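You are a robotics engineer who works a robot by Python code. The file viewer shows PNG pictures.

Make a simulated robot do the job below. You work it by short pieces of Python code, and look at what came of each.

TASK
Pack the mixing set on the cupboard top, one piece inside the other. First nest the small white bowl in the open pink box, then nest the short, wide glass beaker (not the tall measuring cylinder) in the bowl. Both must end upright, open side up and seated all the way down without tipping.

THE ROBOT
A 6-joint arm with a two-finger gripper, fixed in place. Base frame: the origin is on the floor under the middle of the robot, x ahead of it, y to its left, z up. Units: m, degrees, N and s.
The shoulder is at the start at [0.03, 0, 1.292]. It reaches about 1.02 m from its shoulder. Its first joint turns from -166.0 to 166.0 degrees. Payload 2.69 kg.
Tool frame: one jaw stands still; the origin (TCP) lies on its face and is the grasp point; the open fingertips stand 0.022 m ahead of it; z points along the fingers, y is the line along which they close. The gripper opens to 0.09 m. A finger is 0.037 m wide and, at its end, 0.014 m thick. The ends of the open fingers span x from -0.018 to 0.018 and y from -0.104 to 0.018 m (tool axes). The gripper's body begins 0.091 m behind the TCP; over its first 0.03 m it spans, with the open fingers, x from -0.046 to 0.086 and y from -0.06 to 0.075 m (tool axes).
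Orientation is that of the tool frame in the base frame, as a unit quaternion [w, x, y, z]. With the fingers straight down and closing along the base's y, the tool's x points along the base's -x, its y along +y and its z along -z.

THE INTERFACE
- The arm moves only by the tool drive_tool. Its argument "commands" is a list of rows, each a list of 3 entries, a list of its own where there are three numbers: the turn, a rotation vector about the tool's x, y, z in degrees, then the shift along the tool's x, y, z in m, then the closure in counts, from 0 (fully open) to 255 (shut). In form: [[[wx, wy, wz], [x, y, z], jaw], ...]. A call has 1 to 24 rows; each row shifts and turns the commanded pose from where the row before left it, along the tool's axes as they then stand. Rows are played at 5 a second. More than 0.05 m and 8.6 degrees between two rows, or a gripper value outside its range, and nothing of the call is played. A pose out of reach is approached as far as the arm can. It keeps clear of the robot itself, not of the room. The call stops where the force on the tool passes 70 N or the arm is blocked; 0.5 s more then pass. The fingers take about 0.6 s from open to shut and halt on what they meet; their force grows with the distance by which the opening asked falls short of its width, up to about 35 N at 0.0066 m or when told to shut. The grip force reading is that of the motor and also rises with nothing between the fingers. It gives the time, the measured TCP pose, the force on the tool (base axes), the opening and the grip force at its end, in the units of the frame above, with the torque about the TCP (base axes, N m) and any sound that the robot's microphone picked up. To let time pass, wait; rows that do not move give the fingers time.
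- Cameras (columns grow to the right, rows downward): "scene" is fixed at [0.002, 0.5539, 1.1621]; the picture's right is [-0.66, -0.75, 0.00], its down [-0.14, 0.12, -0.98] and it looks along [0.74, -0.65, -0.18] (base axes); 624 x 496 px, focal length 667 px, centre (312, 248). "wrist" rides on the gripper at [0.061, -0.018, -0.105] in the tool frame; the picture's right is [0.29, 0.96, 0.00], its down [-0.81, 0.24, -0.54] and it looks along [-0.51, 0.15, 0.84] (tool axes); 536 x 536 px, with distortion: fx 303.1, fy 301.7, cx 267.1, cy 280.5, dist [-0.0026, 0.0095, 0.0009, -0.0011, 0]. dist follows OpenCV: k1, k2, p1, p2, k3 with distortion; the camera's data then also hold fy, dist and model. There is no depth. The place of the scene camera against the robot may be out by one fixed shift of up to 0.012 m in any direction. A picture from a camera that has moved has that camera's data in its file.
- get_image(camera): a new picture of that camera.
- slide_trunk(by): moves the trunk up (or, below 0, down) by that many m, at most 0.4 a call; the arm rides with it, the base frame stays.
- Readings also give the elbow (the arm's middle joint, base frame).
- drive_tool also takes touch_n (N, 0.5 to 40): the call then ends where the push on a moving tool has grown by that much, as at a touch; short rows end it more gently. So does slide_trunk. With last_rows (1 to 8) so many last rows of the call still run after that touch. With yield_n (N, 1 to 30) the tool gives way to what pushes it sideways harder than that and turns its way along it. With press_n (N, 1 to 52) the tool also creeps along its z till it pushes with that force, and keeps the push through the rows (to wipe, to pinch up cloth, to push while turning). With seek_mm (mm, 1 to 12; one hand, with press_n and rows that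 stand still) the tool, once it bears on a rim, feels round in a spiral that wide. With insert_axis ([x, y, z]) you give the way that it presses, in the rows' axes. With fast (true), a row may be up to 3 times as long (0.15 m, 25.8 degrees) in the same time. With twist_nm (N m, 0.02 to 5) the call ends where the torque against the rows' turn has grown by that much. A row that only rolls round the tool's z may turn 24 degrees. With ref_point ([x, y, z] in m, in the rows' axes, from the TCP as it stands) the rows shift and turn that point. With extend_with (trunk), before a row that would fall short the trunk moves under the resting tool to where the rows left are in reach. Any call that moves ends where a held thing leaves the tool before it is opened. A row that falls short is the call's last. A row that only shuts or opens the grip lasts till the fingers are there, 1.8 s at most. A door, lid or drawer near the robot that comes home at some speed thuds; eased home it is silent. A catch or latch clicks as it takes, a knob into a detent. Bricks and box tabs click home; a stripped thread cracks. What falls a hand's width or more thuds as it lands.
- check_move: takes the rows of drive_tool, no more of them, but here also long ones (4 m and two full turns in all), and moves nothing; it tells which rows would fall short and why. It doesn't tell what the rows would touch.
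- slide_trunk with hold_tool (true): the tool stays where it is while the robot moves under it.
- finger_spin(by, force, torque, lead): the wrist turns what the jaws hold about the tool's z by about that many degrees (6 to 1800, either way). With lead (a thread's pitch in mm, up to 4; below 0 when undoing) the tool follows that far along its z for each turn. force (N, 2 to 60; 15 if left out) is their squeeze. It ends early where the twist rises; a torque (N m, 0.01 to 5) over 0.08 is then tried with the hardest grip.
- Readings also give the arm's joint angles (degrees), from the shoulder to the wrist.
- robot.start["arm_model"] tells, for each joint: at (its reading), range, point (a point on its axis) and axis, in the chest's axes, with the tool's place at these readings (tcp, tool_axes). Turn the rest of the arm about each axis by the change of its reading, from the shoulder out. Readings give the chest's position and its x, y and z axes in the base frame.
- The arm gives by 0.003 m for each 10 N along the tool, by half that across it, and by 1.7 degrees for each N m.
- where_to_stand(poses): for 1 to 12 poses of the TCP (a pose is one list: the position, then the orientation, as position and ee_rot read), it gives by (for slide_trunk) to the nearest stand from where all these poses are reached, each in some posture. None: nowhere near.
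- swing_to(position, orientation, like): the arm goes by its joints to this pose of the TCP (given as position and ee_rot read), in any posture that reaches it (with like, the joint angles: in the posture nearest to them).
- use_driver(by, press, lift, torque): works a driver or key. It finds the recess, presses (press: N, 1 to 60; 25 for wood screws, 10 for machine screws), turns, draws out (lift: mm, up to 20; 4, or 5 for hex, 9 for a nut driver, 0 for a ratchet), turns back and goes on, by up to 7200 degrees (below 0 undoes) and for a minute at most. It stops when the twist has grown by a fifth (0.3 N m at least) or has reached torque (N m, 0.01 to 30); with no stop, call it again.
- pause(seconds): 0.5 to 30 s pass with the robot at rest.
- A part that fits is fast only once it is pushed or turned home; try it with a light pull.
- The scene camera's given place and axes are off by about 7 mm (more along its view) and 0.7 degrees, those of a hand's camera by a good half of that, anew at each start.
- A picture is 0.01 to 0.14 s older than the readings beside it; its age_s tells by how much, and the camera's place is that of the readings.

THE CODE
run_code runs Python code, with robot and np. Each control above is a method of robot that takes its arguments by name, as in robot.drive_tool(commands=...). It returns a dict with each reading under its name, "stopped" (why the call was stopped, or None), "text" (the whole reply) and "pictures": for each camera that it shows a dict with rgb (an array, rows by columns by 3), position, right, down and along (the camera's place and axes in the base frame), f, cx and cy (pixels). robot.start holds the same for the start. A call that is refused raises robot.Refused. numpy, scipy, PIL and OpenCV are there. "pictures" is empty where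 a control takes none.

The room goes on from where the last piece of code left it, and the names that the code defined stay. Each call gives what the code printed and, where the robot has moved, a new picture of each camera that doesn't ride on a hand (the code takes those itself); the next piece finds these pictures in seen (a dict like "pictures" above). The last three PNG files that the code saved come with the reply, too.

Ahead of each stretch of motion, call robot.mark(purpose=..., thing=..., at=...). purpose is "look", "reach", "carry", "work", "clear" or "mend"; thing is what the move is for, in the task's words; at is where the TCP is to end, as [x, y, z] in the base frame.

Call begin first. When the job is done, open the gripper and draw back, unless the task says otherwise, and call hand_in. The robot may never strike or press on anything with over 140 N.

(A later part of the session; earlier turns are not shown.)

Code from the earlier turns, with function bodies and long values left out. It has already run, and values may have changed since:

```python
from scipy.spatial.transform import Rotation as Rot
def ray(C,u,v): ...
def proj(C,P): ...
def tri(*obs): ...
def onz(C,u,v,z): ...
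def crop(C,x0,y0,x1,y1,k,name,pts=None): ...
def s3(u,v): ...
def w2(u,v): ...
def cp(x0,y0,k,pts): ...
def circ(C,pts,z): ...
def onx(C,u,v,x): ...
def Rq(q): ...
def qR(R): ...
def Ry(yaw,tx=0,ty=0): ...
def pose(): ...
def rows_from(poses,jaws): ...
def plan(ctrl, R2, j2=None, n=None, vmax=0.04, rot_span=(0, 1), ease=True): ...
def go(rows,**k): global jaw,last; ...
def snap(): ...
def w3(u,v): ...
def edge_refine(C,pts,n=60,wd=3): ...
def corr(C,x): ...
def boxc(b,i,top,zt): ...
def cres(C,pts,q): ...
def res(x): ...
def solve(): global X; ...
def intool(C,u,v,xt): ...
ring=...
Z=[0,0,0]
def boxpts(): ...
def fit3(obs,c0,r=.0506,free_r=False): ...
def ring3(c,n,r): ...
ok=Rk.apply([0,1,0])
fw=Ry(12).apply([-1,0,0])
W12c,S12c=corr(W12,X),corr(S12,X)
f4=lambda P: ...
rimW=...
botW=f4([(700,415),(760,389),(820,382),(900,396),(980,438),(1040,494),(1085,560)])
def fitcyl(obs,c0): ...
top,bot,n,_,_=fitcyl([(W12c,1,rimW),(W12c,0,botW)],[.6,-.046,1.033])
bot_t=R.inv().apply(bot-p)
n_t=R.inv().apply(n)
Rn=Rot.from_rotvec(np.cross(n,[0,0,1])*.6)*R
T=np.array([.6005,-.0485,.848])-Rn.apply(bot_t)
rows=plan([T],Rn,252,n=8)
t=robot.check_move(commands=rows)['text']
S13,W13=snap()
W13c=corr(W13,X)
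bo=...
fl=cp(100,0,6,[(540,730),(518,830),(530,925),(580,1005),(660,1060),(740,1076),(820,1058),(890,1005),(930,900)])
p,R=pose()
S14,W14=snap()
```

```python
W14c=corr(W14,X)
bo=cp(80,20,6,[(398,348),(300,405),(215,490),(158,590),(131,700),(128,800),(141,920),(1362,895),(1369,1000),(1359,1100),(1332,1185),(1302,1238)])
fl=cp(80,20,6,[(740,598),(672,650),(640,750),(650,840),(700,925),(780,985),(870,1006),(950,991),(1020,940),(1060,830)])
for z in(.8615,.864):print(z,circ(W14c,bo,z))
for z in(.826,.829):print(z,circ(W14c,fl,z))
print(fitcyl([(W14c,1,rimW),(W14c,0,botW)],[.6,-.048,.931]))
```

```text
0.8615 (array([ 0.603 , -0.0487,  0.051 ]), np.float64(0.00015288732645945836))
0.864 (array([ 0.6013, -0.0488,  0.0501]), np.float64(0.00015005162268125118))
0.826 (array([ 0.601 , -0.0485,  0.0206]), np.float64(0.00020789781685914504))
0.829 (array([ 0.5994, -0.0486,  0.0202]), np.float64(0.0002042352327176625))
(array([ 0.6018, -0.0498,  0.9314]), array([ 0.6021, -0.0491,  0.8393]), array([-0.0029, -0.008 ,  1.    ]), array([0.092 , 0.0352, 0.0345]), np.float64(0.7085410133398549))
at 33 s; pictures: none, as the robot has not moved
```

```python
p,R=pose()
p0=p+[0,0,-.001]
ps=[(p0,R),(p0,R)]+[(p0+ok*a-fw*b+[0,0,h],R) for a,b,h in[(.003,0,.001),(.005,0,.006),(.006,0,.015),(.006,0,.028),(.006,.001,.044),(.008,.004,.064),(.012,.01,.087),(.018,.018,.108),(.024,.025,.123),(.027,.028,.130)]]
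rows=rows_from(ps,[252]+[187]*9);rows[1]=[Z,Z,187]
t=robot.check_move(commands=rows)['text'];print(t)
robot.mark(purpose='clear',thing='short, wide glass beaker',at=ps[-1][0].tolist())
rows[-3][2]=130;rows[-2][2]=60;rows[-1][2]=0
go(rows);S15,W15=snap()
crop(W15,0,0,400,400,4,'w.png');crop(S15,270,270,430,440,8,'s.png')
```

```text
every row is in reach
t: 36.3
position: [0.5714, 0.0005, 1.0177]
ee_rot: [0.142, -0.106, 0.984, 0.008]
wrist_force: [-0.2, 0.1, -0.2]
moment: [0.03, 0.05, -0.01]
finger_gap: 0.0899
grasp_force: 0.1
joint angles: [1.1, 39.7, 0.0, 117.6, 24.6, 7.0, -37.5]
elbow: [0.32, -0.0033, 1.581]
joints allow a turn about the tool's z of: [210.0, -140.0]
trunk travel left (down, up): [-0.361, 0.179]
chest position: [0.0037, -0.001, 1.2916]
chest axes: [[1.0, 0.0, -0.0033], [0.0, 1.0, 0.0], [0.0033, 0.0, 1.0]]
at 36 s; pictures: scene, w.png, s.png
```

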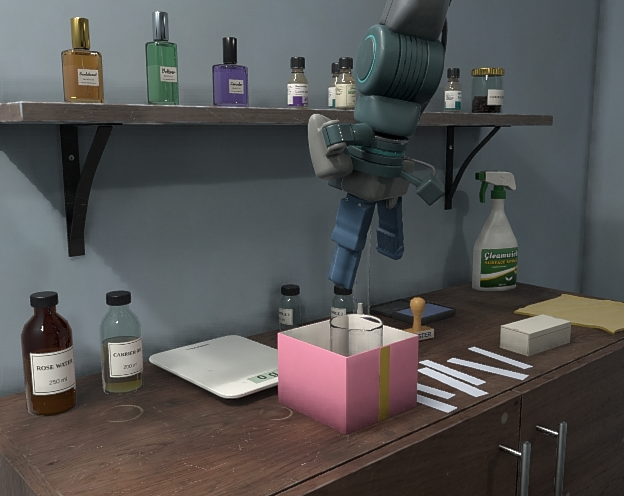

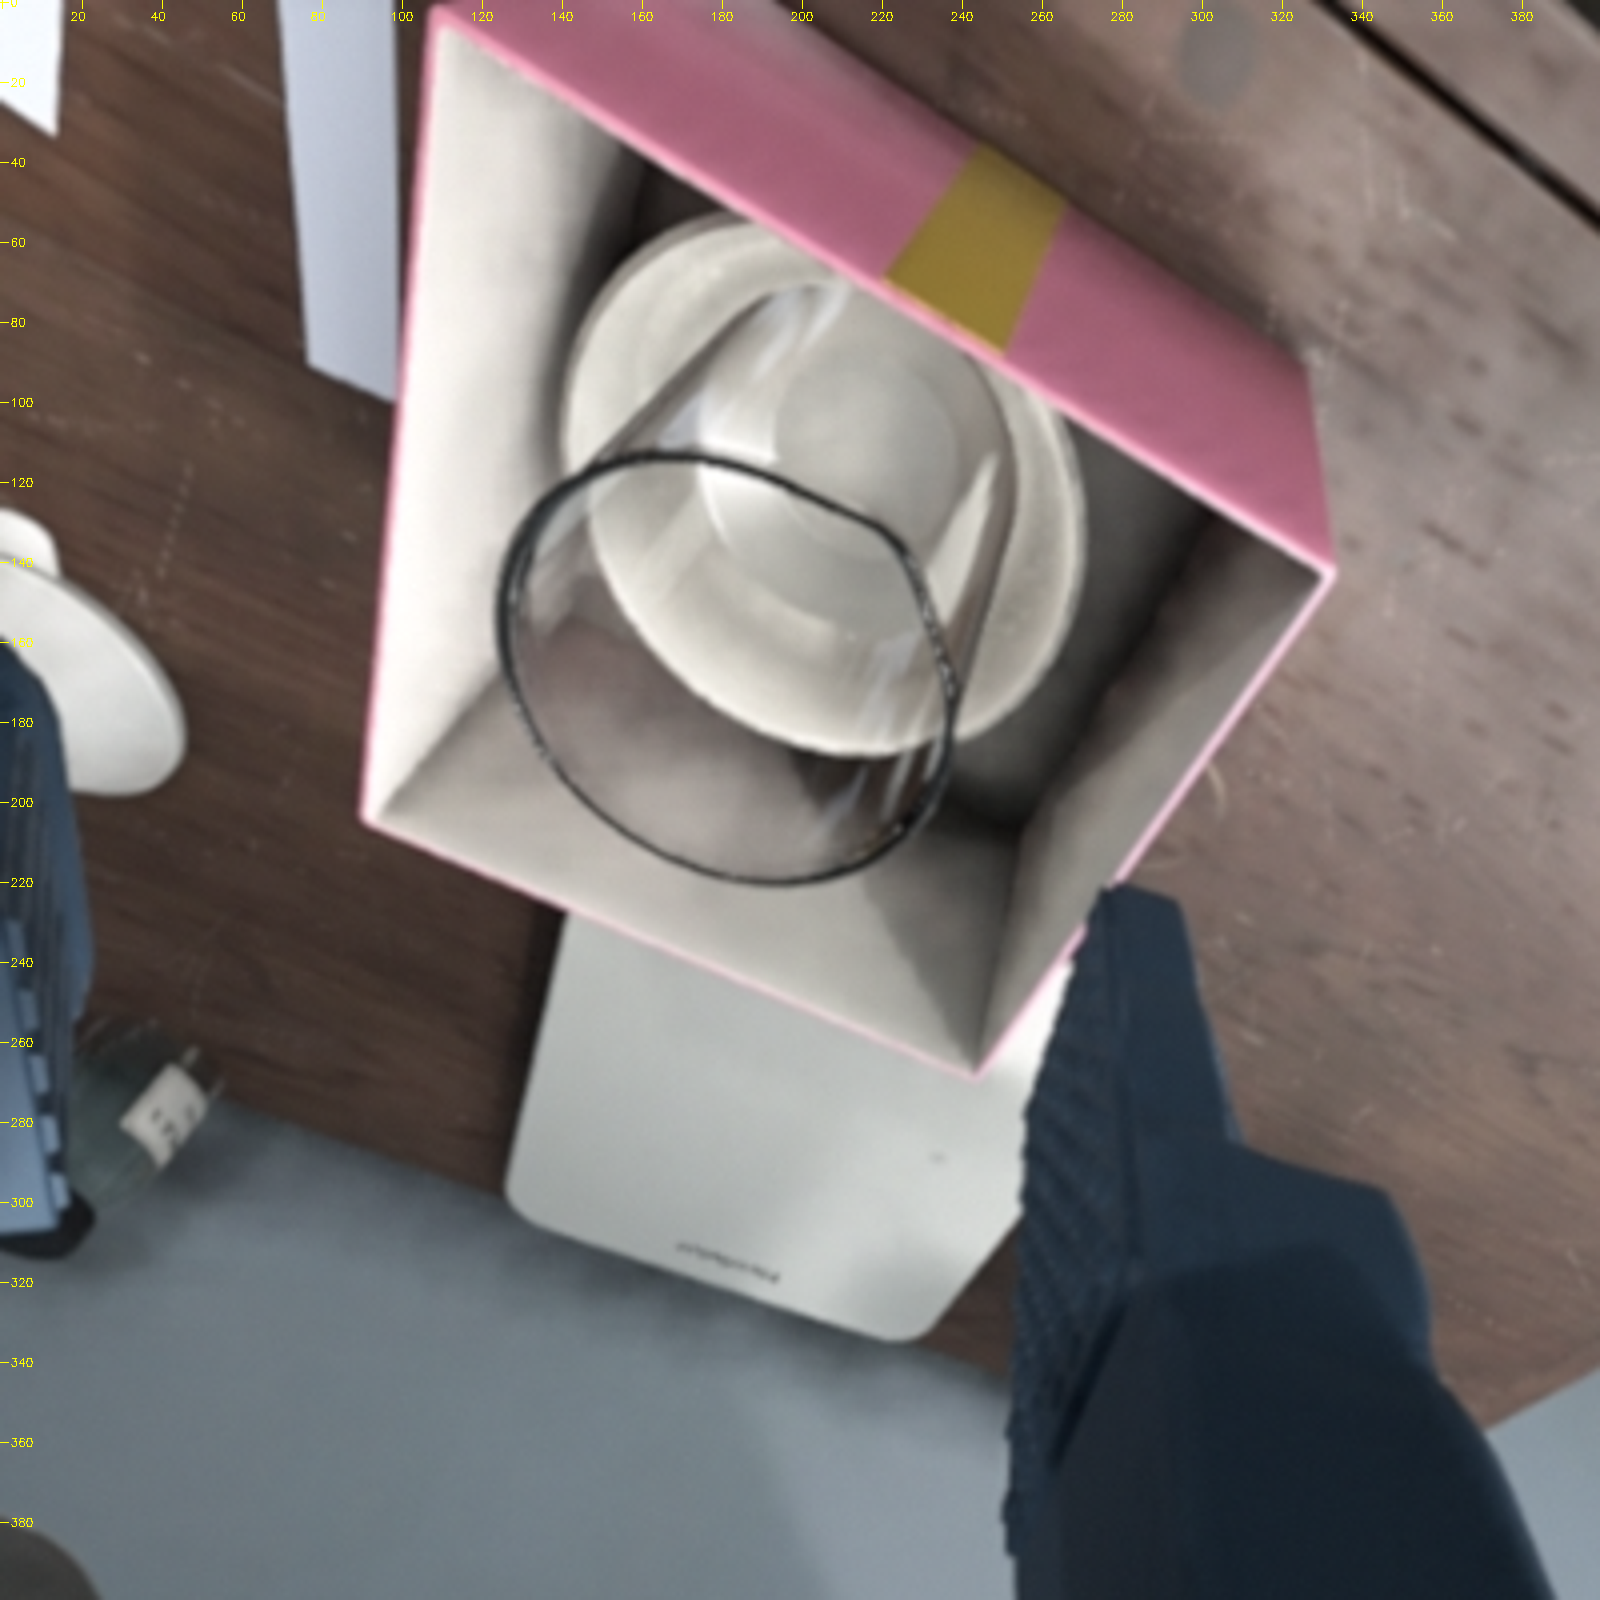

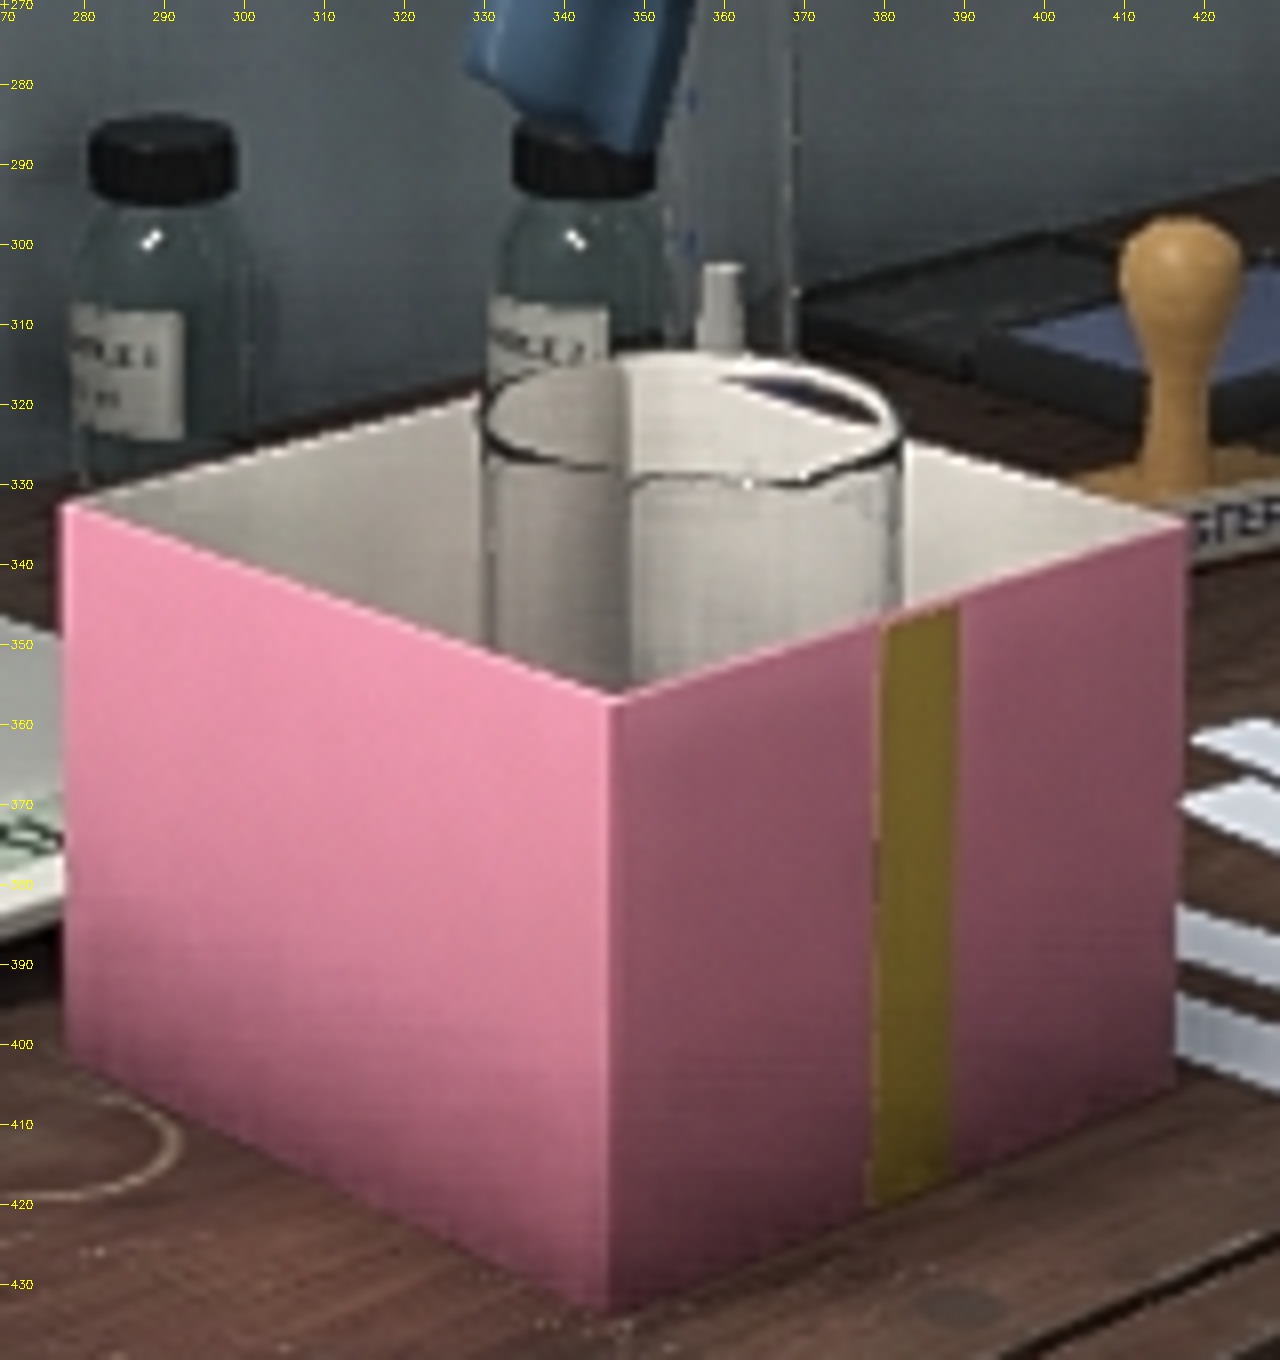

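```python
W15c,S15c=corr(W15,X),corr(S15,X)
rw=f4([(505,620),(520,540),(570,485),(660,457),(740,467),(950,720),(935,795),(880,852),(790,883),(700,870),(610,822),(540,742)])
rs=cp(270,270,8,[(482,422),(520,451),(590,467),(850,464),(900,436),(880,396),(810,366),(720,356),(560,366),(505,392)])
bo=f4([(730,212),(650,240),(590,305),(562,400),(568,465),(1072,440),(1086,530),(1070,630),(1020,705),(870,757),(780,742),(690,690)])
print('beaker rim',fit3([(W15c,rw),(S15c,rs)],[.6,-.048,.93],r=.035))
print('bowl rim',fit3([(W15c,bo)],[.6,-.048,.862]),circ(W15c,bo,.863),circ(W15c,rw,.931))
robot.mark(purpose='clear',thing='short, wide glass beaker',at=[.53,.01,1.09])
go(plan([[.53,.01,1.09]],Ry(10,0,-8),0,n=5))
```

```text
beaker rim (array([ 0.6026, -0.0499,  0.9286]), array([-0.0018, -0.0075,  1.    ]), np.float64(0.5512234339163291))
bowl rim (array([ 0.6024, -0.0497,  0.8615]), array([ 0.0311, -0.0143,  0.9994]), np.float64(0.4938599976271898)) (array([ 0.6012, -0.0495,  0.0499]), np.float64(0.0004043191247551927)) (array([ 0.601 , -0.0498,  0.0343]), np.float64(0.0003845300721371131))
t: 37.8
position: [0.5296, 0.0102, 1.0922]
ee_rot: [0.071, -0.086, 0.994, 0.008]
wrist_force: [-0.2, 0.1, -0.2]
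moment: [0.05, 0.01, 0.01]
finger_gap: 0.0899
grasp_force: 0.0
joint angles: [-0.5, 29.0, 0.0, 119.1, 3.7, 23.7, -12.6]
elbow: [0.2623, 0.0028, 1.6289]
joints allow a turn about the tool's z of: [180.0, -160.0]
trunk travel left (down, up): [-0.361, 0.179]
chest position: [0.0045, 0.0002, 1.2914]
chest axes: [[1.0, 0.0, -0.003], [0.0, 1.0, -0.0001], [0.003, 0.0001, 1.0]]
at 38 s; pictures: scene
```

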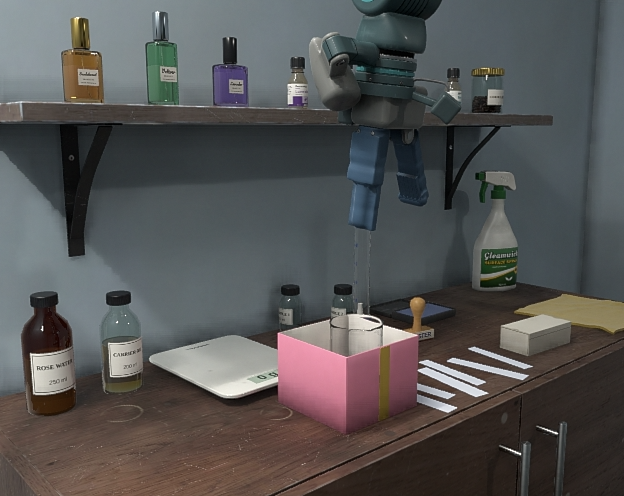

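Request:
hand_in()

```text
Handed in.
```

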